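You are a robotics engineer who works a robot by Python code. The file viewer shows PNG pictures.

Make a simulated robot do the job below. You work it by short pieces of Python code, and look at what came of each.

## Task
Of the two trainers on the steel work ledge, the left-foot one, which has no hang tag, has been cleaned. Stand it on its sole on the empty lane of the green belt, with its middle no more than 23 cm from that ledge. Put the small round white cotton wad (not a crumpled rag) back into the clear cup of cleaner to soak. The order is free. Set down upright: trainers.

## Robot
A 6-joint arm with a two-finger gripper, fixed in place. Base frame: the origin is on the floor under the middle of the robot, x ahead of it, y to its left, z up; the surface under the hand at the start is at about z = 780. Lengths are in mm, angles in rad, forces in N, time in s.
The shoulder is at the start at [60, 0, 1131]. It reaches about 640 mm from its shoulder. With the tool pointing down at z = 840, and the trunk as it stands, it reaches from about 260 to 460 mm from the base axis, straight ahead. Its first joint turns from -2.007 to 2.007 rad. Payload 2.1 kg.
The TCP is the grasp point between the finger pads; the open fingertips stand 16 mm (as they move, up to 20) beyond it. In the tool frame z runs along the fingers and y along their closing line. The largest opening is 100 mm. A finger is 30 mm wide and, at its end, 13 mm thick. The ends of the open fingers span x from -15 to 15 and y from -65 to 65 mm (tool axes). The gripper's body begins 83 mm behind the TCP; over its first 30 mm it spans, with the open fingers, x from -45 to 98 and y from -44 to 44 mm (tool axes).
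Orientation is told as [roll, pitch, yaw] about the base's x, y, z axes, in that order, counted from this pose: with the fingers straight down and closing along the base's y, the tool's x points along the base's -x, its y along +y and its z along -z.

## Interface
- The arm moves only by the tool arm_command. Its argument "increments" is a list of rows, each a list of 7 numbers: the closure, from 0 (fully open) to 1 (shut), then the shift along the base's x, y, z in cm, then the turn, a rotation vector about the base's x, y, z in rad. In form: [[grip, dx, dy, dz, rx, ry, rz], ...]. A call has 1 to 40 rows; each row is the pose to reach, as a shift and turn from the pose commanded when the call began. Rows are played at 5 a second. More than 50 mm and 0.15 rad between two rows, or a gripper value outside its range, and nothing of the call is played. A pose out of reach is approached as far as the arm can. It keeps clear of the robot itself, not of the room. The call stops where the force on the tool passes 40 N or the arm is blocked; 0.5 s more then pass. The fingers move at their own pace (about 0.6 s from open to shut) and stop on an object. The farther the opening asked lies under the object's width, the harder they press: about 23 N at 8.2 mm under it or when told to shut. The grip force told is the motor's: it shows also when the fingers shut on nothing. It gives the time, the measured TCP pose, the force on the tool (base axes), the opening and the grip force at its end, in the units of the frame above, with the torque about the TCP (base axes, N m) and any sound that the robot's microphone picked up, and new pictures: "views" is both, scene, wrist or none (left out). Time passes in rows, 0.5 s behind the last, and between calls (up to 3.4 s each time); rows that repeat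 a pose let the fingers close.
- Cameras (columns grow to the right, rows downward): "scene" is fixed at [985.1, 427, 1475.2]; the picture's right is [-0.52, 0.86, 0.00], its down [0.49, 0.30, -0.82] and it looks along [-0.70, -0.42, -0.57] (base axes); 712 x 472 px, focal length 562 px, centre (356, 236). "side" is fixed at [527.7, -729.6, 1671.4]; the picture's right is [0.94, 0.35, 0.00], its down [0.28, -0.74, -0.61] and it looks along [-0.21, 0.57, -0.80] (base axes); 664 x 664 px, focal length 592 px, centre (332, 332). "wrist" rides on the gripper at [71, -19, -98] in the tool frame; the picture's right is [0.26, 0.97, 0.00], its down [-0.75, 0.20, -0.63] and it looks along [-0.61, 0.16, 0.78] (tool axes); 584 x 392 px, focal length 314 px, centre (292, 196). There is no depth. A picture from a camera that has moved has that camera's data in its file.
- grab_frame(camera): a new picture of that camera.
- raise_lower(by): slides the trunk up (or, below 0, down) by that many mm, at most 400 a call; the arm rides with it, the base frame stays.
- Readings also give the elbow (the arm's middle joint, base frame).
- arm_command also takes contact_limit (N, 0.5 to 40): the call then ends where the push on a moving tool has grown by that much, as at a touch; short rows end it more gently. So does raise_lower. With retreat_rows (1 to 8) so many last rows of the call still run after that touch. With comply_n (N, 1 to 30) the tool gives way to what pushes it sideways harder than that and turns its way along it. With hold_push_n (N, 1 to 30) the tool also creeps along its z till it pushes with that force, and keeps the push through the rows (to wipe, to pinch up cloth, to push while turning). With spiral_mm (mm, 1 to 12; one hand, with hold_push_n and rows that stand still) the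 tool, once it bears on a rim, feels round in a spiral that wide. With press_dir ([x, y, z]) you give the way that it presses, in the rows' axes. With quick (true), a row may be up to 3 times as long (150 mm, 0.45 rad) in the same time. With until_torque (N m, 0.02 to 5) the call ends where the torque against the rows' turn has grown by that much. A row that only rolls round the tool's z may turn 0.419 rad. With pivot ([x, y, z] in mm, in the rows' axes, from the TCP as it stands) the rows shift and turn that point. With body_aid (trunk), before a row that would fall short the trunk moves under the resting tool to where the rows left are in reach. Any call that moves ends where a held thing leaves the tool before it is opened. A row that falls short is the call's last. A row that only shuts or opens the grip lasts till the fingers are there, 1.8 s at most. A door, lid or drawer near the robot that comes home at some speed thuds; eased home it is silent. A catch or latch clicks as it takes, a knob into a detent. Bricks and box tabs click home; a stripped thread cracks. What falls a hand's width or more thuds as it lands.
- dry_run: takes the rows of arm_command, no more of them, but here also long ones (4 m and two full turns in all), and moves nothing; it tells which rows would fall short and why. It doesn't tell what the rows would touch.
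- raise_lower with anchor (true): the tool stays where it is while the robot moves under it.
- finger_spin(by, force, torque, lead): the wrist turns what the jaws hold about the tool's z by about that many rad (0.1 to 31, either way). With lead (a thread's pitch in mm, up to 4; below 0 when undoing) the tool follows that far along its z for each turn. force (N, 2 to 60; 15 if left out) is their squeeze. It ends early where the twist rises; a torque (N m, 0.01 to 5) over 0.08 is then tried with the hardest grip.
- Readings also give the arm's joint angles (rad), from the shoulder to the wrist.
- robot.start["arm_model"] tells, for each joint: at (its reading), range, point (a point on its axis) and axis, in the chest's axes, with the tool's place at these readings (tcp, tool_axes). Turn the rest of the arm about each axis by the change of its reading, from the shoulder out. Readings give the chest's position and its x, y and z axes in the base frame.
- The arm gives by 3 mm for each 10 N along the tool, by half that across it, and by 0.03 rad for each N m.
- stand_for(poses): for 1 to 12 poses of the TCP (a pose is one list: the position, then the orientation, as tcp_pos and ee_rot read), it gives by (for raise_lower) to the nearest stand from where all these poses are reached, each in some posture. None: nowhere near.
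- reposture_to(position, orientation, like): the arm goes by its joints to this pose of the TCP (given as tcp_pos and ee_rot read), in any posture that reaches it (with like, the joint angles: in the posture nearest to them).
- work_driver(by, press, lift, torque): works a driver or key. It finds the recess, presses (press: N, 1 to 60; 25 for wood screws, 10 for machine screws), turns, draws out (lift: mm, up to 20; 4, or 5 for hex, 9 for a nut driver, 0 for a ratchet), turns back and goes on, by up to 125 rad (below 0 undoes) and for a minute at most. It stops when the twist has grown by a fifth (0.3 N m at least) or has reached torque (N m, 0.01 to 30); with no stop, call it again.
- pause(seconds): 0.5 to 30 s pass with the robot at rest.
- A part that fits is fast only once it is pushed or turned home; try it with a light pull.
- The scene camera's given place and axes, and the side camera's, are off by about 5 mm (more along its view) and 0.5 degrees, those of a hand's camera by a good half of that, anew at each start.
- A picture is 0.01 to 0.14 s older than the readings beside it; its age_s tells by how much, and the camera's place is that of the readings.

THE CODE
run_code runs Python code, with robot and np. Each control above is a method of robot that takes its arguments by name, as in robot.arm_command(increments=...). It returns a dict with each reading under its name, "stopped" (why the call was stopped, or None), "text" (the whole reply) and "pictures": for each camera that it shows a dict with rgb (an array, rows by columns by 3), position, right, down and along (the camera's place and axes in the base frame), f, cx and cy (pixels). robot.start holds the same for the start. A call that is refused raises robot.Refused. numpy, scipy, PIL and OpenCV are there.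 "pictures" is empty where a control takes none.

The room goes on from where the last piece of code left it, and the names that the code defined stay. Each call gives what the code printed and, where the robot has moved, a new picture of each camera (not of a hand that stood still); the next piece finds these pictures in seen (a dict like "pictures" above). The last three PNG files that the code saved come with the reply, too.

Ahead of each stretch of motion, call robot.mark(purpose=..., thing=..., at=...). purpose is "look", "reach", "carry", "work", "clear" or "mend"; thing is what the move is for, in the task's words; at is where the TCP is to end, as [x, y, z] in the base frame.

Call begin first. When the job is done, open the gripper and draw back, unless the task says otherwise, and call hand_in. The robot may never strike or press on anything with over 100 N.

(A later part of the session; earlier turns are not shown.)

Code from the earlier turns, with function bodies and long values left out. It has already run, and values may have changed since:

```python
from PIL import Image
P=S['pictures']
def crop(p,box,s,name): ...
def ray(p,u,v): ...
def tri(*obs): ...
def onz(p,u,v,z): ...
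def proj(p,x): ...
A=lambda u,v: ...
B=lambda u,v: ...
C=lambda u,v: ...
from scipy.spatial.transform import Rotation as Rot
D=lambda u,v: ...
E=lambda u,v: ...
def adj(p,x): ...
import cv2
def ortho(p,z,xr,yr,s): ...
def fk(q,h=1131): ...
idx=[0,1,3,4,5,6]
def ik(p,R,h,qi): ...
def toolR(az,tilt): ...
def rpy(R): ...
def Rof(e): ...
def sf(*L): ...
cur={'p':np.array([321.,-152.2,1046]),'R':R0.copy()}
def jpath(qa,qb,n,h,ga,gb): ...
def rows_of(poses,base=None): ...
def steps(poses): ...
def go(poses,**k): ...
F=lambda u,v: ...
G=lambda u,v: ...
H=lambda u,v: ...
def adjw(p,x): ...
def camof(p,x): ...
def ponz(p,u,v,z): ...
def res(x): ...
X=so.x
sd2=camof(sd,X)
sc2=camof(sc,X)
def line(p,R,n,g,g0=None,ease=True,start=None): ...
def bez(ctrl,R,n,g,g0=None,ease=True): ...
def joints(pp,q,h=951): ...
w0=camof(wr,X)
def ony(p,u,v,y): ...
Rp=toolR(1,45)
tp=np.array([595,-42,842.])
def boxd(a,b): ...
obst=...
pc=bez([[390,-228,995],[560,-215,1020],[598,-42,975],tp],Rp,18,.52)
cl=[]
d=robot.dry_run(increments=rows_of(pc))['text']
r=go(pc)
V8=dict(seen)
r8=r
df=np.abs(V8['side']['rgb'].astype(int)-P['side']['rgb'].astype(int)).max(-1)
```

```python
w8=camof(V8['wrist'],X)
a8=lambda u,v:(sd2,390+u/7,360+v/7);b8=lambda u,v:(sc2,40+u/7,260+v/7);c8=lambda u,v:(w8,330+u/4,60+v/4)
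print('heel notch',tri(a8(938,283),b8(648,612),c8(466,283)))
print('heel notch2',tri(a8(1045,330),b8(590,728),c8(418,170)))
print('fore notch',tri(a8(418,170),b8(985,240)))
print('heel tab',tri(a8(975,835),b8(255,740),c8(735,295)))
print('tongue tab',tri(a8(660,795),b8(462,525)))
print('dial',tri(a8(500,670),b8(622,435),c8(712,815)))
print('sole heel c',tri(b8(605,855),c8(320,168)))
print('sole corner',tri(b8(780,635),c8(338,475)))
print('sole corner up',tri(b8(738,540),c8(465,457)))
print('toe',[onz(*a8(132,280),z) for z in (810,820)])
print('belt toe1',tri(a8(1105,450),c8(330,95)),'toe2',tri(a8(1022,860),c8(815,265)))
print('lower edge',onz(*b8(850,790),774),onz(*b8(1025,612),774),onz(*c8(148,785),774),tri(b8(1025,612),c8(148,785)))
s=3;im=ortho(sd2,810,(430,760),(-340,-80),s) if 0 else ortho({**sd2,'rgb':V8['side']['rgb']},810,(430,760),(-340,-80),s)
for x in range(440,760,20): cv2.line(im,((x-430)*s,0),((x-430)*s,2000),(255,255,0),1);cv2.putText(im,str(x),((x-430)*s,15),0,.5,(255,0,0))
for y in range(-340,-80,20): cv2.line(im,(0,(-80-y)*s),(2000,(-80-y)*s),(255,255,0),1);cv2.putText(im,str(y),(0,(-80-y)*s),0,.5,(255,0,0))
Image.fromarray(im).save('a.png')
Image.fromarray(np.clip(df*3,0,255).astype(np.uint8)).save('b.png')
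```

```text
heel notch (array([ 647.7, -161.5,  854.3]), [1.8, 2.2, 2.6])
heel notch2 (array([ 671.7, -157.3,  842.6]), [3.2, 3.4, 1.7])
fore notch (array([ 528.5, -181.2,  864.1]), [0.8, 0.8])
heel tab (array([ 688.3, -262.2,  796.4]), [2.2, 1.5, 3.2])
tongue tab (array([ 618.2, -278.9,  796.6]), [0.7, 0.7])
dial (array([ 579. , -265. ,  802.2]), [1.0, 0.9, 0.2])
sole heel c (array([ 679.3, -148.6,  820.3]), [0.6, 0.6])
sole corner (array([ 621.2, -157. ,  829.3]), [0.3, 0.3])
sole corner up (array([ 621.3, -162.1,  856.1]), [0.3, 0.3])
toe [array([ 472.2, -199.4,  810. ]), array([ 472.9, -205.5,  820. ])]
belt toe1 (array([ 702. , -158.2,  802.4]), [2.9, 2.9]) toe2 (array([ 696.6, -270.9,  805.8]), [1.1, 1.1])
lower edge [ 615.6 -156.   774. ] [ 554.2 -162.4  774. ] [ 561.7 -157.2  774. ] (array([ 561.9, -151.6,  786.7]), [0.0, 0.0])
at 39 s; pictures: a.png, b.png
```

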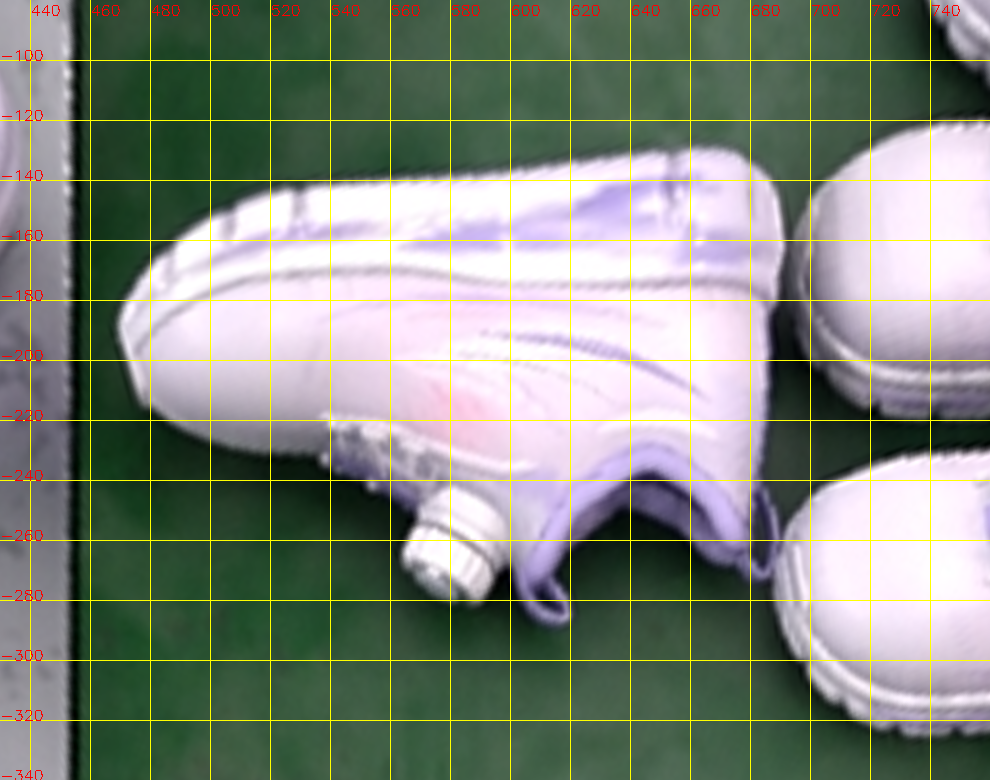

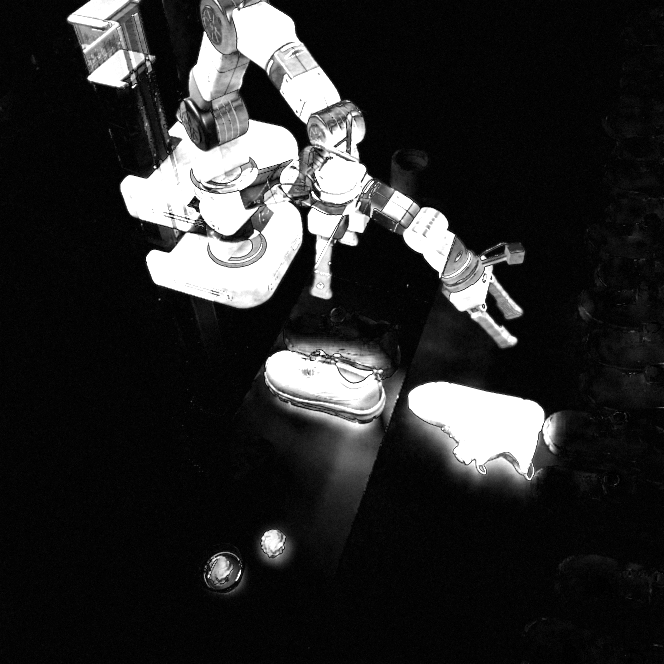

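```python
sp=np.array([[647.7,-161.5,854.3],[679.3,-148.6,820.3],[621.2,-157,829.3],[621.3,-162.1,856.1],[561.9,-151.6,786.7]])
c=sp.mean(0);Z=np.linalg.svd(sp-c)[2][2];Z*=-np.sign(Z[1]);print('Z',Z,(sp-c)@Z)
def onpl(p,u,v,c,n):
    o,d=ray(p,u,v);return o+d*((c-o)@n)/(d@n)
a_,b_=onpl(*b8(605,855),c,Z),onpl(*b8(985,480),c,Z);Xs=(a_-b_)/np.linalg.norm(a_-b_);Ys=np.cross(Z,Xs);print(a_,b_,Xs,Ys)
O=a_-Xs*103;RS=np.c_[Xs,Ys,Z];print('O',O)
for n,p in dict(ht=[688.3,-262.2,796.4],tt=[618.2,-278.9,796.6],dial=[579,-265,802.2],fn=[528.5,-181.2,864.1]).items():print(n,(np.array(p)-O)@RS)
def planeview(p,rgb,O,e1,e2,r1,r2,s=4):
    a,b=np.meshgrid(np.arange(r1[0],r1[1],1/s),np.arange(r2[1],r2[0],-1/s))
    d=O+a[...,None]*e1+b[...,None]*e2-p['position'];w=d@p['along']
    im=cv2.remap(np.asarray(rgb).astype(np.uint8),(p['cx']+p['f']*(d@p['right'])/w-.5).astype('f'),(p['cy']+p['f']*(d@p['down'])/w-.5).astype('f'),cv2.INTER_CUBIC)
    for x in range(r1[0],r1[1],20): cv2.line(im,((x-r1[0])*s,0),((x-r1[0])*s,2000),(255,255,0),1);cv2.putText(im,str(x),((x-r1[0])*s,15),0,.5,(255,0,0))
    for y in range(r2[0],r2[1],20): cv2.line(im,(0,(r2[1]-y)*s),(2000,(r2[1]-y)*s),(255,255,0),1);cv2.putText(im,str(y),(0,(r2[1]-y)*s),0,.5,(255,0,0))
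    return im
Image.fromarray(np.vstack([planeview(sd2,V8['side']['rgb'],O,Xs,Z,(-140,140),(-20,140)),planeview(sc2,V8['scene']['rgb'],O,Xs,Ys,(-140,140),(-60,60))])).save('a.png')
Image.fromarray(np.vstack([planeview(w8,V8['wrist']['rgb'],O,Xs,Ys,(-140,140),(-60,60)),planeview(sd2,P['side']['rgb'],np.array([322,-256,779.]),np.array([1.,0,0]),np.array([0,0,1.]),(-140,140),(-20,100))])).save('b.png')
```

```text
Z [ 0.089 -0.967 -0.239] [ 1.1   -0.433  0.37  -1.098  0.061]
[ 678.713 -148.821  819.164] [ 557.739 -160.59   821.762] [ 0.995  0.097 -0.021] [ 0.044 -0.236  0.971]
O [ 576.221 -158.792  821.365]
ht [102.05    5.084 115.923]
tt [ 30.674   6.149 125.789]
dial [ -7.107   6.586 107.523]
fn [-50.568  44.684   7.204]
at 39 s; pictures: a.png, b.png
```

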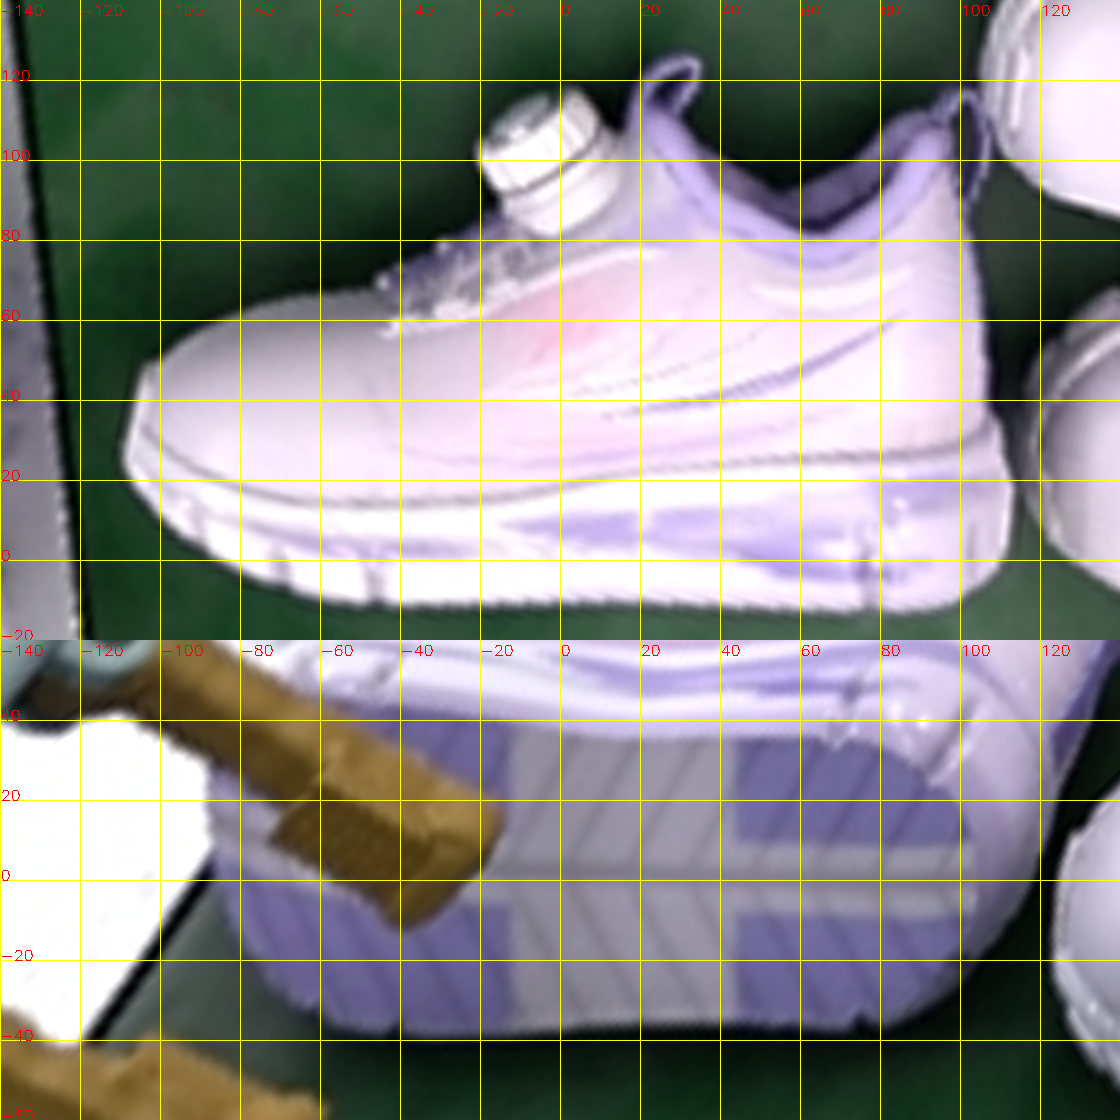

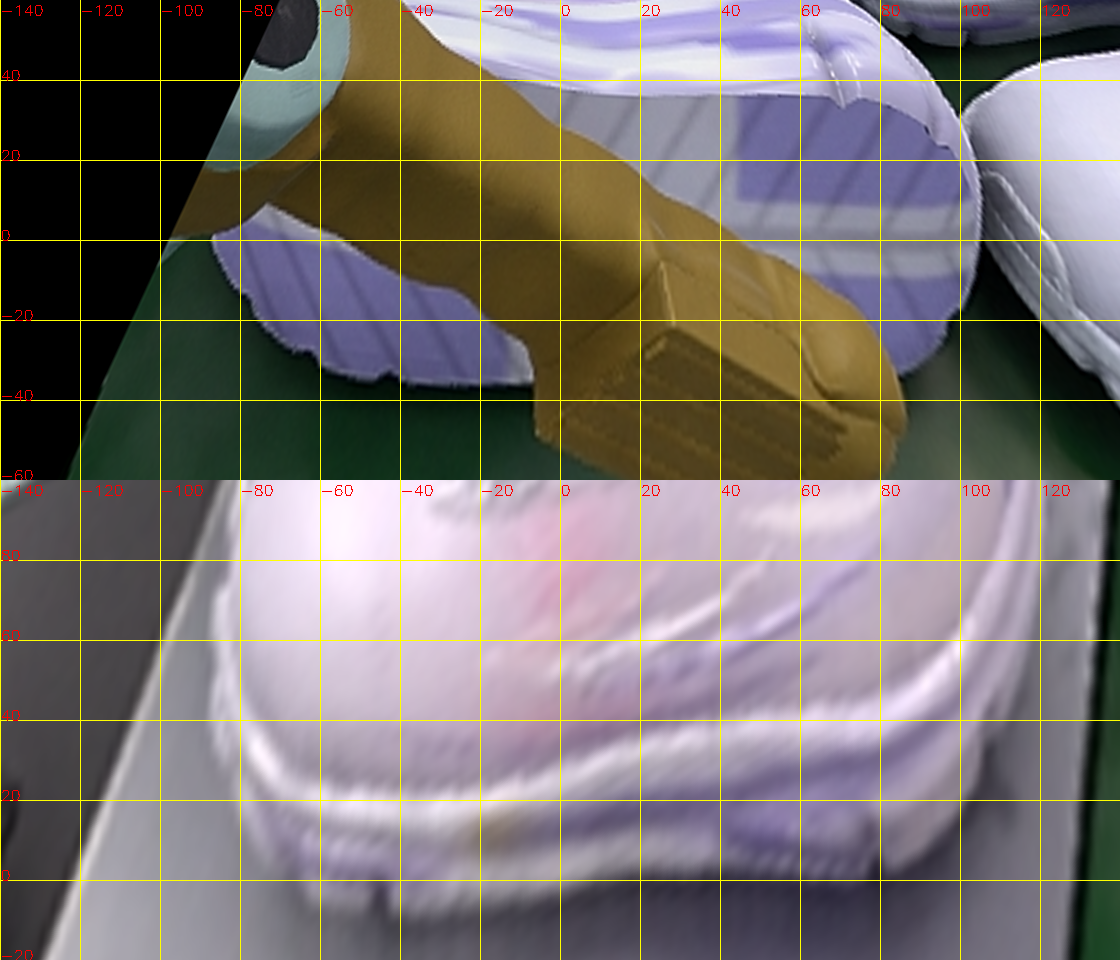

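```python
from scipy.ndimage import gaussian_filter as gf
def hp(im):
    g=im.astype(float).mean(-1);return (gf(g,1.5)-gf(g,6))[10:-10,10:-10]
for (c1,i1),(c2,i2),xr,yr in [((w8,V8['wrist']['rgb']),(sd2,P['side']['rgb']),(470,720),(-125,-25)),((sc2,P['scene']['rgb']),(sd2,P['side']['rgb']),(470,640),(-300,100)),((w0,P['wrist']['rgb']),(sd2,P['side']['rgb']),(480,660),(-230,20))]:
    sc_=[(np.corrcoef(hp(ortho({**c1,'rgb':i1},z,xr,yr,1)).ravel(),hp(ortho({**c2,'rgb':i2},z,xr,yr,1)).ravel())[0,1].round(2),z) for z in range(760,790)];print(sorted(sc_)[-3:])
from scipy.spatial import cKDTree
# rough trainer surface in its own frame
xs_=np.linspace(-108,110,56)
hw=np.interp(xs_,[-108,-100,-85,-60,-40,20,75,92,104,110],[4,20,32,42,43,39,41,34,20,4]);cy=np.interp(xs_,[-108,-50,20,110],[6,3,0,0])
zb=np.interp(xs_,[-108,-90,-70,-50,110],[20,10,3,0,0]);zt=np.interp(xs_,[-108,-103,-85,-65,-45,-24,-20,5,30,60,100,110],[30,48,61,66,68,82,105,118,124,88,116,30])
shoe=np.array([[x,c+sg*h*np.interp(t,[0,.1,.3,.6,.85,1],[.92,1,1,.85,.55,.2]),b+(T_-b)*t] for x,h,c,b,T_ in zip(xs_,hw,cy,zb,zt) for t in np.linspace(0,1,21) for sg in(-1,1)]+[[x,c+u*h,b] for x,h,c,b in zip(xs_,hw,cy,zb) for u in np.linspace(-.9,.9,15)])
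def place(o,yaw): return shoe@Rot.from_euler('z',yaw,degrees=True).as_matrix().T+o
kR=cKDTree(place([320,-121,779],-2));kB=cKDTree(np.vstack([place([800,-160,774],4),place([796,-268,774],0),place([845,-52,774],0),place([850,-400,774],0)]))
def box(a,b,d=6): return np.stack(np.meshgrid(*[np.linspace(i,j,int((j-i)/d)+2) for i,j in zip(a,b)]),-1).reshape(-1,3)
cyl=np.array([[r_*np.cos(a),r_*np.sin(a),z] for z,r_ in [(-130,38),(-145,38),(-160,36),(-180,36),(-200,48),(-220,50),(-240,48)] for a in np.linspace(0,6.28,24)])
body=np.vstack([box([-24,-46,-128],[24,46,-83]),box([-47,-20,-135],[-20,20,-83]),box([62,-42,-135],[102,-2,-90]),box([30,-25,-160],[85,0,-115]),cyl])
def fingers(w): return np.vstack([box([-15,w/2,-22],[15,w/2+13,18],4),box([-15,-w/2-13,-22],[15,-w/2,18],4)])
RS=Rot.from_rotvec(Xs*np.radians(-1.5)).as_matrix()@np.c_[Xs,Ys,Z]
e0=Rot.from_matrix(RS).as_euler('xyz',degrees=True);print(e0)
th=np.radians(48);tz=np.array([np.sin(th),-np.cos(th),0]);tx=np.array([np.cos(th),np.sin(th),0]);RT=np.c_[tx,np.cross(tz,tx),tz]
gS=np.array([-64,11,33.]);pg=O+RS@gS;Rgr=RS@RT;print(pg,Rgr)
def report(pp,q,held=None):
    for g,p,R in pp:
        q,e=ik(np.array(p),R,951,q);b=body@R.T+p;f=fingers(min(100*(1-g),100) if held is None else 64)@R.T+p
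        s=f'{np.round(p)} {q[idx].round(2)} e{e:.0f} body-R {kR.query(b)[0].min():.0f} bodyz {b[:,2].min():.0f} fingz {f[:,2].min():.0f}'
        if held is not None:
            sh=(shoe-gS)@(R@RT.T).T+p;s+=f' shoe-B {kB.query(sh)[0].min():.0f} shoez {sh[:,2].min():.0f} xmin {sh[:,0].min():.0f}'
        else: s+=f' f-shoe {cKDTree(shoe@RS.T+O).query(np.vstack([f,b]))[0].min():.0f}'
        print(s)
    return q
ppre=pg+RS[:,1]*62-RS[:,0]*8
pa=bez([[570,-120,935],ppre+[5,-5,40],ppre],Rgr,10,.06,g0=.52)
q=report(pa+line(pg,Rgr,4,.06,start=(ppre,Rgr),ease=False),r8['joint angles'])
def rollpath(p0,R0_,xy,rho,psi,zbelt,n,g):
    e0=Rot.from_matrix(R0_@RT.T).as_euler('xyz',degrees=True);out=[]
    z0=((shoe-gS)@(R0_@RT.T).T+p0)[:,2].min()
    for k in range(1,n+1):
        s=k/n;s=.5*s+.5*s*s*(3-2*s);u=s*s*(3-2*s)
        Rs_=Rot.from_euler('xyz',[e0[0]+(rho-e0[0])*s,e0[1]*(1-s),e0[2]+(psi-e0[2])*u],degrees=True).as_matrix()
        p=np.r_[p0[:2]+(np.array(xy)-p0[:2])*[u,s],0];p[0]-=12*np.sin(np.pi*s**.6)
        p[2]=z0+(zbelt-z0)*min(1,s*4)-((shoe-gS)@Rs_.T)[:,2].min()
        out.append((g,p,Rs_@RT))
    return out
pr=rollpath(pg,Rgr,(520,-265),30,38,782,16,.52)
q=report(pr,q,held=1)
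print(robot.dry_run(increments=rows_of(pa+[(.06,pg,Rgr)]+pr))['text'])
```

```text
[(np.float64(0.53), 772), (np.float64(0.54), 773), (np.float64(0.54), 774)]
[(np.float64(0.32), 775), (np.float64(0.34), 773), (np.float64(0.35), 774)]
[(np.float64(0.15), 775), (np.float64(0.15), 776), (np.float64(0.15), 777)]
[102.338   1.224   5.557]
[ 515.964 -199.406  826.427] [[ 0.697  0.09   0.712]
 [-0.092 -0.973  0.213]
 [ 0.712 -0.214 -0.669]]
[587. -72. 914.] [0.2  0.78 1.01 0.3  0.59 2.73] e0 body-R 90 bodyz 939 fingz 890 f-shoe 65
[580. -89. 919.] [0.26 0.77 1.02 0.39 0.62 2.63] e0 body-R 85 bodyz 943 fingz 894 f-shoe 53
[ 570. -111.  923.] [0.34 0.75 1.03 0.49 0.67 2.51] e0 body-R 80 bodyz 946 fingz 897 f-shoe 41
[ 558. -136.  924.] [0.43 0.75 1.02 0.59 0.73 2.39] e0 body-R 73 bodyz 947 fingz 898 f-shoe 35
[ 545. -161.  923.] [0.52 0.77 1.01 0.67 0.81 2.28] e0 body-R 68 bodyz 945 fingz 895 f-shoe 34
[ 532. -183.  918.] [0.6  0.8  0.97 0.73 0.87 2.2 ] e0 body-R 70 bodyz 939 fingz 888 f-shoe 37
[ 522. -200.  911.] [0.66 0.84 0.95 0.78 0.93 2.13] e0 body-R 76 bodyz 931 fingz 879 f-shoe 36
[ 515. -210.  902.] [0.7  0.87 0.93 0.82 0.96 2.09] e0 body-R 76 bodyz 921 fingz 869 f-shoe 27
[ 512. -213.  894.] [0.72 0.89 0.93 0.85 0.97 2.05] e0 body-R 73 bodyz 912 fingz 859 f-shoe 22
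[ 511. -213.  887.] [0.72 0.91 0.95 0.87 0.97 2.02] e0 body-R 70 bodyz 905 fingz 852 f-shoe 19
[ 512. -210.  872.] [0.72 0.92 1.   0.91 0.92 1.97] e0 body-R 59 bodyz 890 fingz 836 f-shoe 15
[ 513. -206.  857.] [0.71 0.93 1.05 0.94 0.88 1.91] e0 body-R 49 bodyz 875 fingz 821 f-shoe 14
[ 515. -203.  842.] [0.7  0.95 1.09 0.98 0.84 1.85] e0 body-R 41 bodyz 859 fingz 806 f-shoe 13
[ 516. -199.  826.] [0.69 0.98 1.11 1.03 0.8  1.8 ] e0 body-R 35 bodyz 844 fingz 791 f-shoe 8
[ 511. -202.  827.] [0.69 0.94 1.19 1.05 0.76 1.73] e0 body-R 32 bodyz 846 fingz 797 shoe-B 9 shoez 774 xmin 466
[ 508. -205.  829.] [0.69 0.9  1.24 1.06 0.72 1.66] e0 body-R 32 bodyz 850 fingz 801 shoe-B 11 shoez 776 xmin 463
[ 506. -209.  832.] [0.68 0.87 1.28 1.07 0.67 1.58] e0 body-R 32 bodyz 854 fingz 807 shoe-B 12 shoez 778 xmin 461
[ 505. -213.  835.] [0.68 0.85 1.31 1.08 0.64 1.49] e0 body-R 35 bodyz 857 fingz 810 shoe-B 14 shoez 780 xmin 460
[ 505. -217.  839.] [0.68 0.83 1.34 1.1  0.61 1.37] e0 body-R 39 bodyz 858 fingz 810 shoe-B 15 shoez 782 xmin 459
[ 505. -222.  840.] [0.69 0.83 1.35 1.15 0.59 1.22] e0 body-R 43 bodyz 857 fingz 807 shoe-B 18 shoez 782 xmin 459
[ 506. -227.  840.] [0.7  0.83 1.36 1.21 0.58 1.04] e0 body-R 48 bodyz 855 fingz 804 shoe-B 22 shoez 782 xmin 460
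[ 507. -232.  841.] [0.71 0.84 1.36 1.29 0.58 0.85] e0 body-R 50 bodyz 853 fingz 802 shoe-B 28 shoez 782 xmin 462
[ 509. -237.  842.] [0.73 0.86 1.36 1.38 0.6  0.65] e0 body-R 51 bodyz 851 fingz 800 shoe-B 30 shoez 782 xmin 465
[ 511. -242.  842.] [0.75 0.89 1.36 1.46 0.63 0.45] e0 body-R 46 bodyz 847 fingz 797 shoe-B 31 shoez 782 xmin 468
[ 513. -247.  841.] [0.76 0.92 1.35 1.55 0.66 0.26] e0 body-R 39 bodyz 841 fingz 794 shoe-B 31 shoez 782 xmin 471
[ 515. -252.  840.] [0.78 0.95 1.34 1.63 0.69 0.09] e0 body-R 29 bodyz 834 fingz 792 shoe-B 32 shoez 782 xmin 473
[ 517. -256.  839.] [ 0.79  0.98  1.33  1.71  0.73 -0.06] e0 body-R 23 bodyz 828 fingz 790 shoe-B 32 shoez 782 xmin 475
[ 518. -259.  838.] [ 0.8   1.01  1.32  1.78  0.76 -0.19] e0 body-R 18 bodyz 823 fingz 788 shoe-B 32 shoez 782 xmin 477
[ 519. -263.  836.] [ 0.81  1.03  1.32  1.85  0.79 -0.31] e0 body-R 15 bodyz 818 fingz 786 shoe-B 31 shoez 782 xmin 478
[ 520. -265.  835.] [ 0.81  1.05  1.32  1.9   0.81 -0.4 ] e0 body-R 12 bodyz 814 fingz 784 shoe-B 31 shoez 782 xmin 479
every row is in reach
at 39 s; pictures: scene, wrist, side
```

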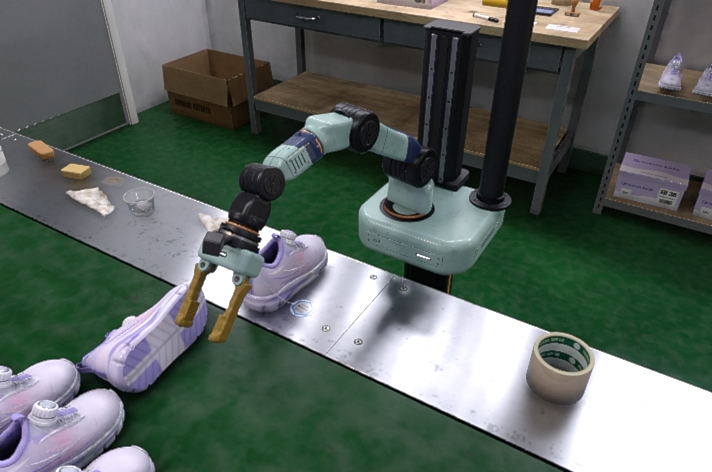

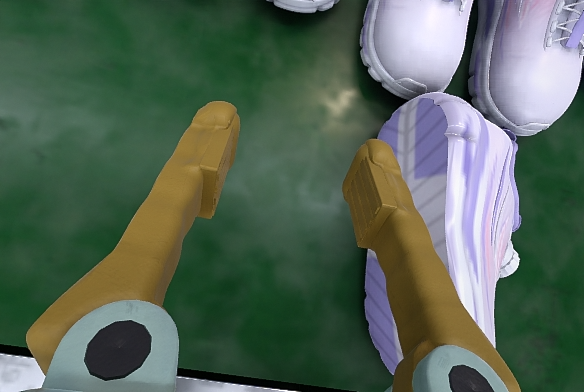

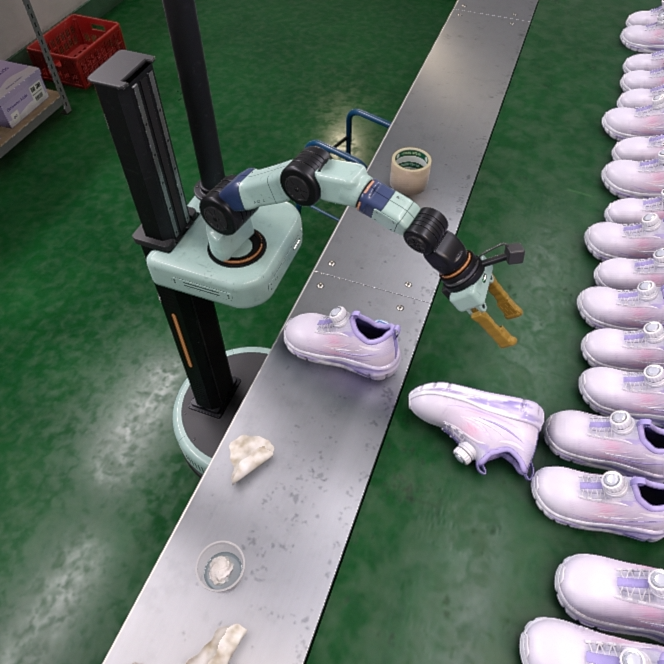

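```python
pr=rollpath(pg,Rgr,(522,-292),30,42,778,16,.52)
q=report(pr[1::2],[.69,.98,0,1.11,1.03,.8,1.8],held=1)
d=robot.dry_run(increments=rows_of(pa+[(.06,pg,Rgr)]+pr))['text'];print(d)
if 'every row' in d:
    robot.mark(purpose='mend',thing='left-foot trainer lying on its side on the belt',at=list(map(float,pg)))
    r=go(pa)
```

```text
[ 508. -207.  828.] [0.69 0.91 1.23 1.05 0.72 1.66] e0 body-R 33 bodyz 848 fingz 800 shoe-B 11 shoez 774 xmin 463
[ 505. -218.  832.] [0.7  0.88 1.27 1.07 0.66 1.49] e0 body-R 39 bodyz 854 fingz 807 shoe-B 12 shoez 777 xmin 460
[ 506. -231.  836.] [0.71 0.88 1.27 1.11 0.64 1.24] e0 body-R 52 bodyz 853 fingz 803 shoe-B 14 shoez 778 xmin 460
[ 508. -246.  837.] [0.75 0.92 1.23 1.2  0.66 0.91] e0 body-R 62 bodyz 849 fingz 798 shoe-B 23 shoez 778 xmin 464
[ 513. -260.  838.] [0.79 1.   1.15 1.31 0.72 0.57] e0 body-R 58 bodyz 843 fingz 793 shoe-B 35 shoez 778 xmin 470
[ 517. -273.  836.] [0.83 1.09 1.05 1.42 0.8  0.29] e0 body-R 47 bodyz 830 fingz 788 shoe-B 38 shoez 778 xmin 475
[ 520. -284.  834.] [0.86 1.18 0.98 1.52 0.85 0.06] e0 body-R 43 bodyz 819 fingz 784 shoe-B 40 shoez 778 xmin 479
[ 522. -292.  831.] [ 0.88  1.24  0.94  1.62  0.87 -0.11] e0 body-R 42 bodyz 810 fingz 780 shoe-B 39 shoez 778 xmin 482
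every row is in reach
time: 41.9
tcp_pos: [509.9, -212.6, 889.1]
ee_rot: [-0.305, 0.794, 3.018]
force: [-0.4, -0.3, 0.4]
ft_torque: [0.01, 0.01, 0.03]
grip_width: 94.6
grasp_force: 0.1
joint angles: [0.731, 0.899, 0.0, 0.956, 0.873, 0.977, 2.009]
elbow: [202.0, -127.2, 1064.0]
joints allow a turn about the tool's z of: [0.873, -4.887]
trunk travel left (down, up): [-587.0, 403.0]
chest position: [0.5, 0.9, 951.2]
chest axes: [[1.0, 0.0, 0.0], [0.0, 1.0, 0.0], [0.0, 0.0, 1.0]]
at 42 s; pictures: scene, wrist, side
```

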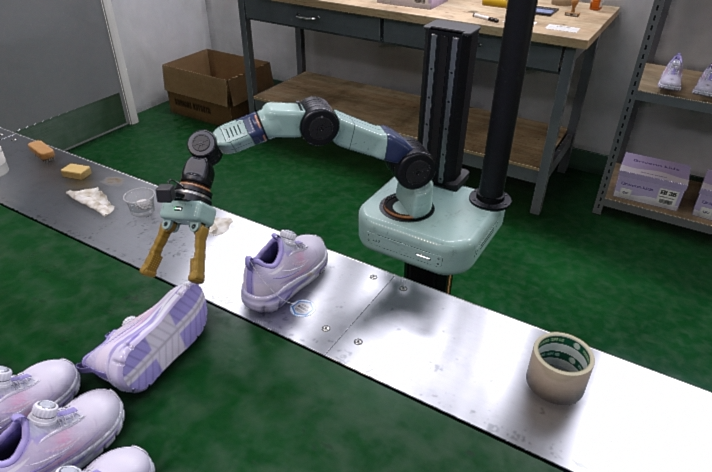

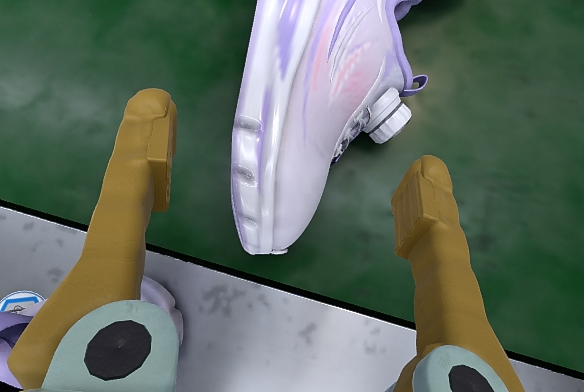

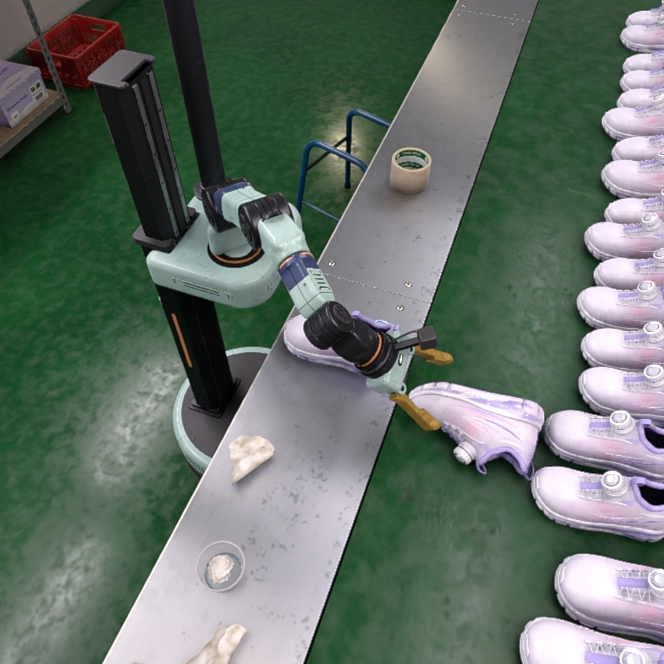

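```python
V9=dict(seen);r9=r;w9=camof(V9['wrist'],X)
print('cam in shoe frame',(w9['position']-O)@RS)
for n,o in dict(notch=tri((w9,240,122),a8(418,170),b8(985,240)),tt=tri((w9,425,78),a8(660,795),b8(462,525)),dial=tri((w9,392,122),a8(500,670),b8(622,435))).items():print(n,o,(o[0]-O)@RS)
Image.fromarray(np.vstack([planeview(w9,V9['wrist']['rgb'],O+RS[:,1]*4,RS[:,0],RS[:,2],(-140,60),(-20,120),5)])).save('a.png')
```

```text
cam in shoe frame [-103.829  190.497   15.234]
notch (array([ 529.3, -180.4,  864.9]), [1.4, 1.5, 1.0]) [-49.712  45.126   7.494]
tt (array([ 618.7, -277.6,  796.7]), [1.7, 1.5, 1.0]) [ 31.295   2.698 124.665]
dial (array([ 579.2, -262.9,  801.6]), [2.8, 1.6, 2.2]) [ -6.692   2.75  105.762]
at 42 s; pictures: a.png
```

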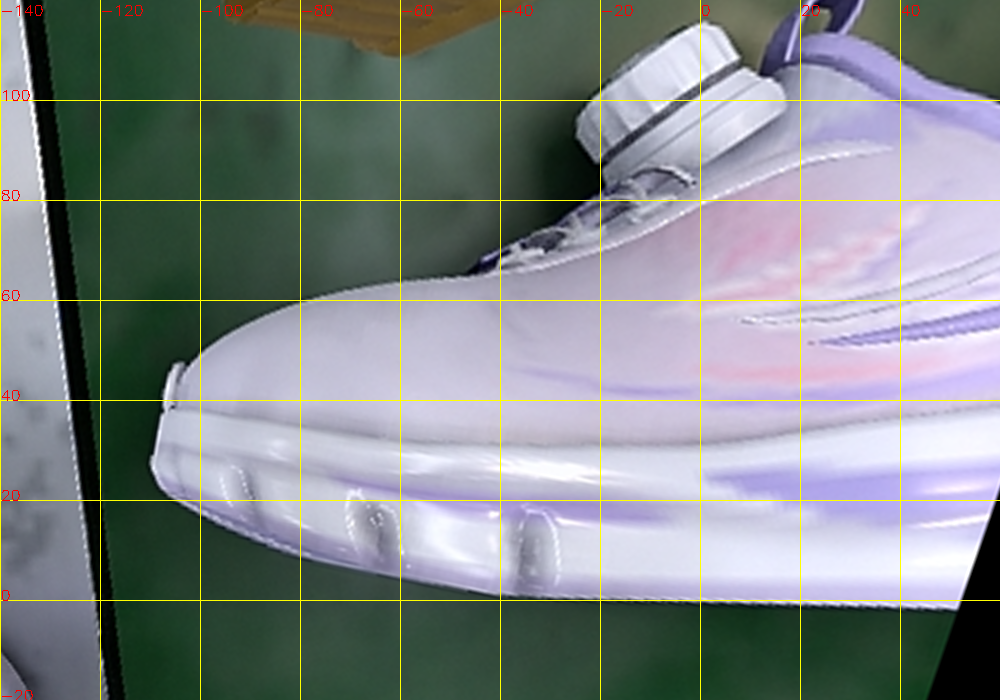

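```python
gS=np.array([-67,8,34.]);pg=O+RS@gS
off=np.array(r9['tcp_pos'])-cur['p'];cur['p']=cur['p']+off*.6
pp=line(pg,Rgr,8,.06,ease=False)
robot.mark(purpose='mend',thing='left-foot trainer lying on its side on the belt',at=list(map(float,pg)))
r=go(pp,contact_limit=4)
if r['stopped'] is None:
    Vb=robot.grab_frame(camera='wrist')['pictures']
    Image.fromarray(Vb['wrist']['rgb']).save('a.png')
    r=go([(.2,pg,Rgr),(.32,pg,Rgr),(.44,pg,Rgr),(.56,pg,Rgr)])
print(pg)
```

```text
time: 45.8
tcp_pos: [514.2, -203.9, 823.0]
ee_rot: [-0.305, 0.794, 3.018]
force: [-0.2, -0.2, 0.8]
ft_torque: [-0.04, 0.0, 0.02]
grip_width: 94.6
grasp_force: 0.1
joint angles: [0.7, 0.991, 0.0, 1.114, 1.037, 0.81, 1.768]
elbow: [213.4, -126.3, 1047.3]
joints allow a turn about the tool's z of: [1.222, -4.712]
trunk travel left (down, up): [-587.0, 403.0]
chest position: [0.6, 0.9, 951.2]
chest axes: [[1.0, 0.0, -0.0001], [0.0, 1.0, 0.0], [0.0001, 0.0, 1.0]]
time: 48.6
tcp_pos: [514.1, -203.9, 823.5]
ee_rot: [-0.312, 0.79, 3.016]
force: [0.0, 0.0, 0.6]
mean force: [-0.01, 0.26, 0.15]
ft_torque: [-0.02, -0.03, -0.01]
grip_width: 59.6
grasp_force: 22.6
joint angles: [0.702, 0.995, 0.0, 1.103, 1.03, 0.817, 1.782]
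elbow: [211.3, -130.9, 1046.9]
joints allow a turn about the tool's z of: [1.222, -4.712]
trunk travel left (down, up): [-587.0, 403.0]
chest position: [0.4, 0.9, 951.2]
chest axes: [[1.0, 0.0, 0.0001], [0.0, 1.0, 0.0], [-0.0001, 0.0, 1.0]]
[ 512.944 -200.037  823.347]
at 49 s; pictures: scene, wrist, side, a.png
```

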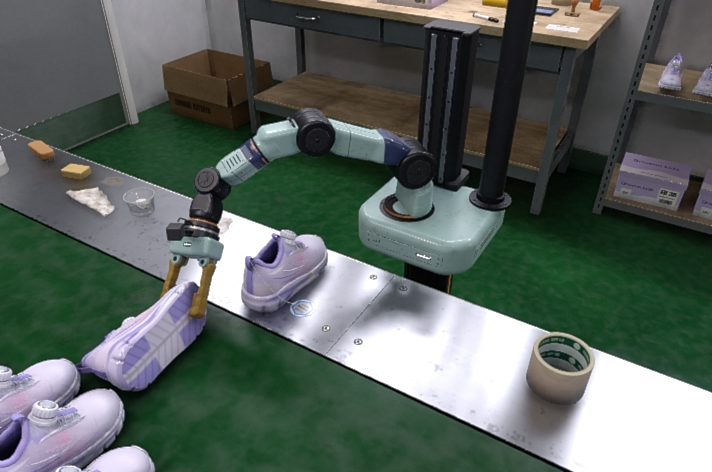

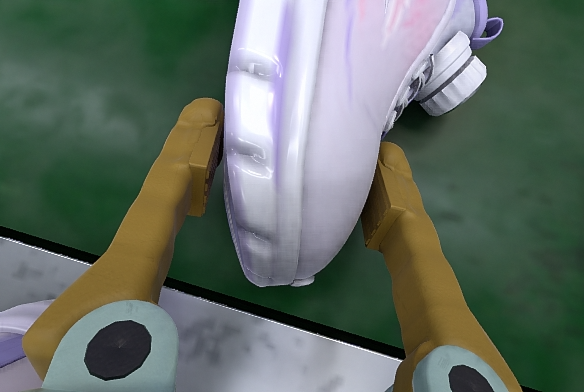

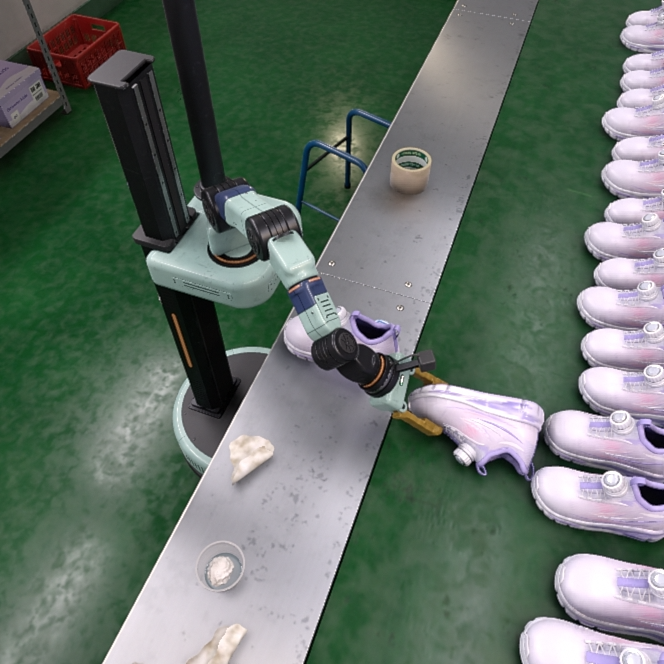

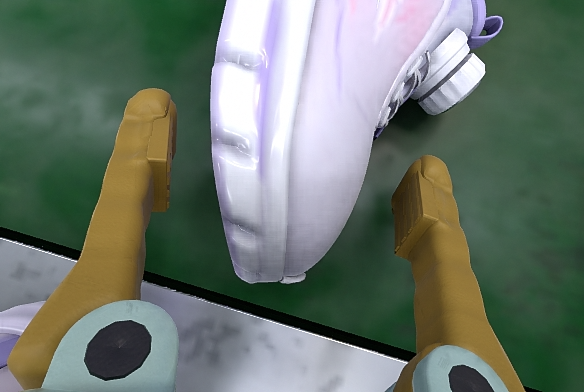

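```python
V10=dict(seen);r10=r
cur['p']=cur['p']+(np.array(r['tcp_pos'])-cur['p'])*.7
pr=rollpath(cur['p'].copy(),Rgr,(524,-290),30,42,779,22,.56)
print(steps(pr));q=report(pr[1::2],r['joint angles'],held=1)
d=robot.dry_run(increments=rows_of(pr))['text'];print(d)
if 'every row' in d:
    robot.mark(purpose='mend',thing='left-foot trainer, to stand on its sole on the belt',at=list(map(float,pr[-1][1])))
    r=go(pr,contact_limit=9)
```

```text
(np.float64(5.287315342928348), 0.09011170633886602)
[ 507. -208.  825.] [0.7  0.93 1.2  1.05 0.75 1.68] e0 body-R 34 bodyz 844 fingz 795 shoe-B 9 shoez 774 xmin 465
[ 505. -214.  827.] [0.7  0.9  1.26 1.07 0.69 1.58] e0 body-R 36 bodyz 849 fingz 802 shoe-B 11 shoez 776 xmin 462
[ 504. -223.  831.] [0.71 0.88 1.28 1.08 0.66 1.44] e0 body-R 42 bodyz 852 fingz 805 shoe-B 11 shoez 778 xmin 461
[ 504. -232.  834.] [0.72 0.88 1.27 1.11 0.64 1.26] e0 body-R 51 bodyz 851 fingz 802 shoe-B 13 shoez 779 xmin 461
[ 507. -241.  835.] [0.74 0.91 1.25 1.17 0.64 1.03] e0 body-R 60 bodyz 849 fingz 798 shoe-B 18 shoez 779 xmin 464
[ 510. -251.  837.] [0.76 0.95 1.2  1.24 0.68 0.78] e0 body-R 64 bodyz 846 fingz 795 shoe-B 29 shoez 779 xmin 468
[ 514. -261.  837.] [0.8  1.01 1.14 1.32 0.73 0.54] e0 body-R 56 bodyz 841 fingz 792 shoe-B 32 shoez 779 xmin 473
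[ 517. -270.  836.] [0.82 1.08 1.07 1.4  0.78 0.34] e0 body-R 48 bodyz 832 fingz 788 shoe-B 34 shoez 779 xmin 476
[ 520. -278.  835.] [0.85 1.14 1.   1.47 0.82 0.16] e0 body-R 43 bodyz 824 fingz 785 shoe-B 36 shoez 779 xmin 480
[ 523. -285.  833.] [0.86 1.2  0.96 1.55 0.85 0.01] e0 body-R 42 bodyz 816 fingz 783 shoe-B 36 shoez 779 xmin 482
[ 524. -290.  831.] [ 0.87  1.23  0.95  1.63  0.87 -0.11] e0 body-R 40 bodyz 810 fingz 781 shoe-B 37 shoez 779 xmin 484
every row is in reach
time: 54.1
tcp_pos: [521.5, -288.3, 829.1]
ee_rot: [1.196, 0.377, -1.644]
force: [-0.4, -0.4, -2.2]
ft_torque: [-0.06, 0.06, 0.02]
grip_width: 59.2
grasp_force: 22.0
joint angles: [0.871, 1.216, 0.0, 0.986, 1.639, 0.869, -0.14]
elbow: [197.4, -163.5, 999.4]
joints allow a turn about the tool's z of: [3.142, -2.793]
trunk travel left (down, up): [-587.0, 403.0]
chest position: [0.8, 0.7, 951.2]
chest axes: [[1.0, -0.0001, -0.0003], [0.0001, 1.0, 0.0002], [0.0003, -0.0002, 1.0]]
at 54 s; pictures: scene, wrist, side
```

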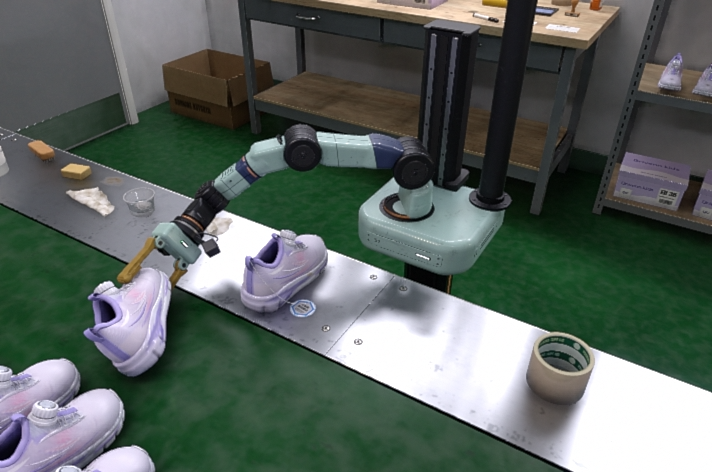

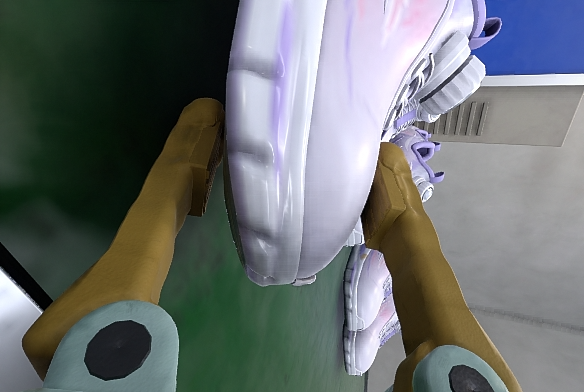

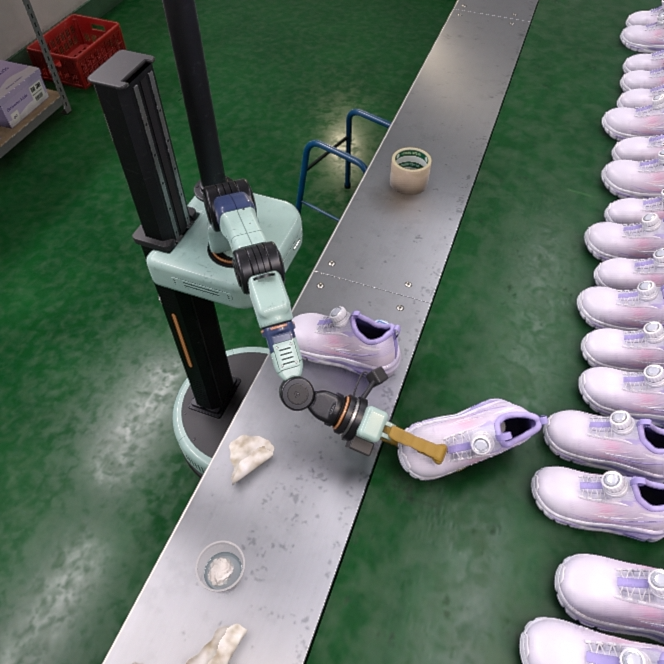

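```python
V11=dict(seen);r11=r;w11=camof(V11['wrist'],X)
Tp_,TR_=np.array(r['tcp_pos']),Rof(r['ee_rot']);Rsh=TR_@RT.T
print(Rot.from_matrix(Rsh).as_euler('xyz',degrees=True))
sh=(shoe-gS)@Rsh.T+Tp_
def over(cam,rgb,pts,boxx,s,name):
    im=np.array(Image.fromarray(rgb).crop(boxx).resize(((boxx[2]-boxx[0])*s,(boxx[3]-boxx[1])*s),Image.BICUBIC))
    for x in pts:
        u=(proj(cam,x)-boxx[:2])*s;cv2.circle(im,(int(u[0]),int(u[1])),4,(255,0,0),-1)
    Image.fromarray(im).save(name)
key=np.array([[102,2,116],[31,3,125],[-9,3,108],[103,0,0],[-50,45,7],[72,35,0],[75,-36,0],[-108,6,26]])
kp=(key-gS)@Rsh.T+Tp_;print(kp)
over(sc2,V11['scene']['rgb'],kp,(60,200,280,400),5,'a.png');over(sd2,V11['side']['rgb'],kp,(320,350,570,500),5,'b.png')
```

```text
[30.089  0.379 42.051]
[[ 678.334 -209.188  895.922]
 [ 628.098 -259.413  904.681]
 [ 592.616 -279.941  890.237]
 [ 640.785 -167.069  794.546]
 [ 503.59  -243.112  824.176]
 [ 597.569 -165.267  812.298]
 [ 640.769 -209.032  776.684]
 [ 489.49  -314.103  821.447]]
at 54 s; pictures: a.png, b.png
```

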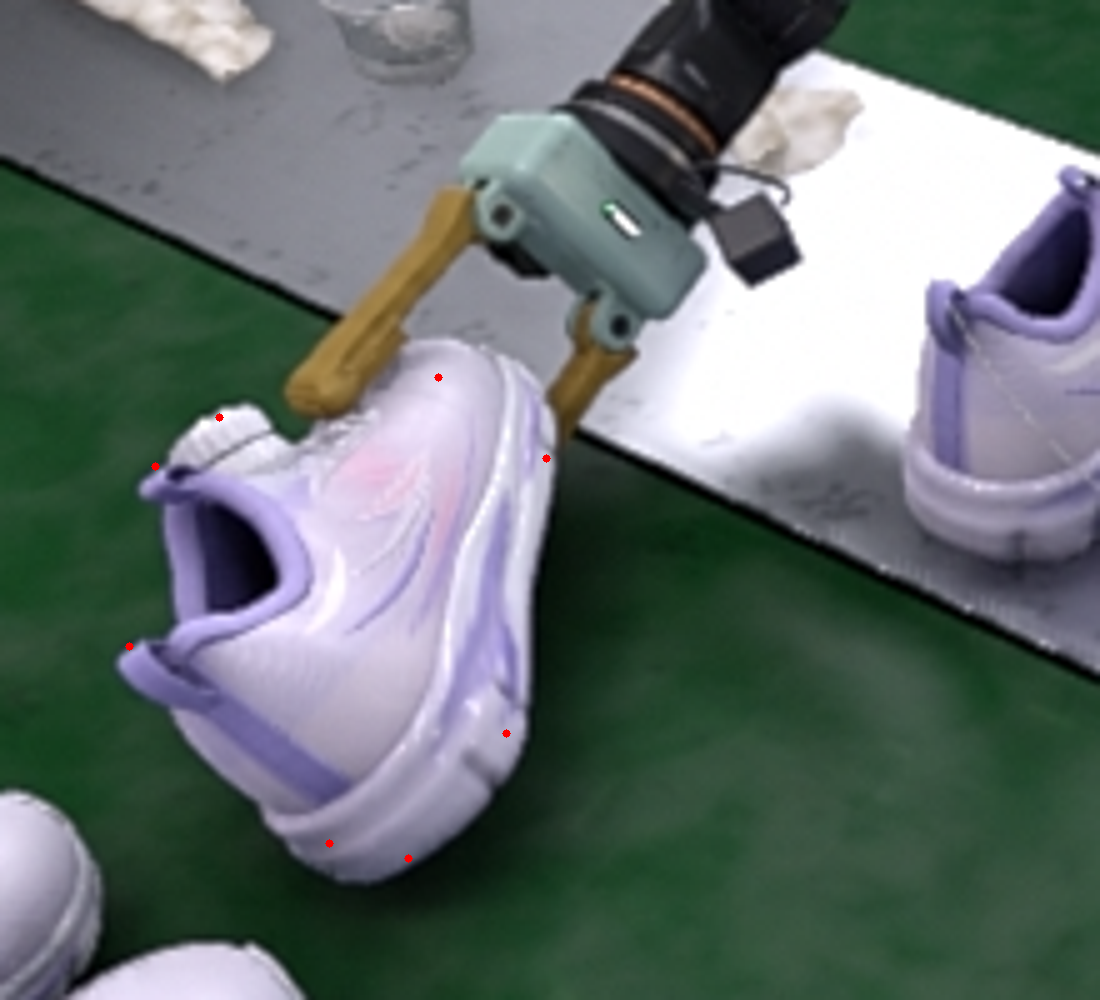

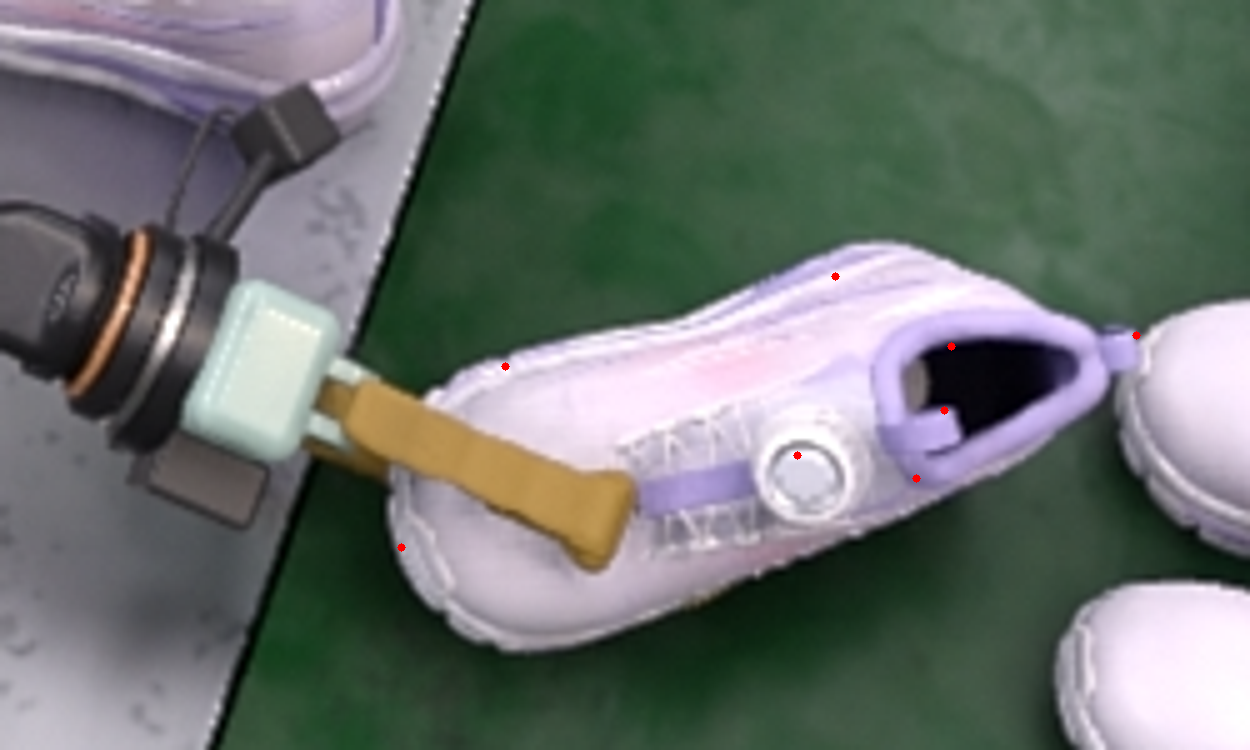

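```python
cur['p']=np.array(r11['tcp_pos'],float)
ax=np.array([np.cos(np.radians(42)),np.sin(np.radians(42)),0]);Rh=cur['R'].copy()
Lc=lambda w:np.array([-13,-(w/2+13),16.])
L0=cur['p']+Rh@Lc(59);print(L0)
pp=[]
for a,dzz in [(2,.5),(4,1),(6,1.5),(8,2.5),(8,4),(8,5.5),(8,7),(8,8)]:
    R=Rot.from_rotvec(-ax*np.radians(a)).as_matrix()@Rh;pp.append((.56,L0-[0,0,dzz]-R@Lc(59),R))
report(pp,r11['joint angles'],held=1)
d=robot.dry_run(increments=rows_of(pp))['text'];print(d)
if 'every row' in d:
    robot.mark(purpose='mend',thing='left-foot trainer, to stand on its sole on the belt',at=list(map(float,pp[-3][1])))
    r=go(pp,contact_limit=3)
```

```text
[ 521.455 -283.48   782.11 ]
[ 520. -287.  829.] [ 0.87  1.21  1.03  1.71  0.88 -0.24] e0 body-R 34 bodyz 806 fingz 778 shoe-B 38 shoez 777 xmin 481
[ 519. -286.  828.] [ 0.87  1.21  1.07  1.76  0.89 -0.33] e0 body-R 29 bodyz 803 fingz 778 shoe-B 39 shoez 778 xmin 480
[ 518. -285.  828.] [ 0.87  1.2   1.11  1.82  0.91 -0.41] e0 body-R 25 bodyz 801 fingz 777 shoe-B 39 shoez 778 xmin 479
[ 517. -283.  827.] [ 0.87  1.21  1.14  1.87  0.93 -0.49] e0 body-R 21 bodyz 798 fingz 776 shoe-B 39 shoez 778 xmin 478
[ 517. -283.  825.] [ 0.87  1.21  1.13  1.87  0.93 -0.5 ] e0 body-R 21 bodyz 797 fingz 775 shoe-B 39 shoez 777 xmin 478
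[ 517. -283.  824.] [ 0.87  1.22  1.13  1.87  0.93 -0.5 ] e0 body-R 21 bodyz 795 fingz 773 shoe-B 39 shoez 775 xmin 478
[ 517. -283.  822.] [ 0.87  1.22  1.13  1.87  0.93 -0.5 ] e0 body-R 20 bodyz 794 fingz 772 shoe-B 39 shoez 774 xmin 478
[ 517. -283.  821.] [ 0.87  1.23  1.12  1.87  0.93 -0.5 ] e0 body-R 20 bodyz 793 fingz 771 shoe-B 39 shoez 773 xmin 478
every row is in reach
time: 56.4
tcp_pos: [516.8, -282.3, 824.8]
ee_rot: [1.318, 0.283, -1.618]
force: [0.0, -1.7, -0.5]
ft_torque: [0.02, -0.09, -0.13]
grip_width: 59.2
grasp_force: 22.0
joint angles: [0.869, 1.211, 0.0, 1.154, 1.906, 0.93, -0.529]
elbow: [200.8, -160.5, 999.9]
joints allow a turn about the tool's z of: [3.491, -2.443]
trunk travel left (down, up): [-587.0, 403.0]
chest position: [0.4, 0.7, 951.2]
chest axes: [[1.0, -0.0001, 0.0002], [0.0001, 1.0, 0.0003], [-0.0002, -0.0003, 1.0]]
stopped in row 8: the force on the tool changed by as much as was asked; the commanded pose now lies on the row's line, as far along as the tool got
at 57 s; pictures: scene, wrist, side
```

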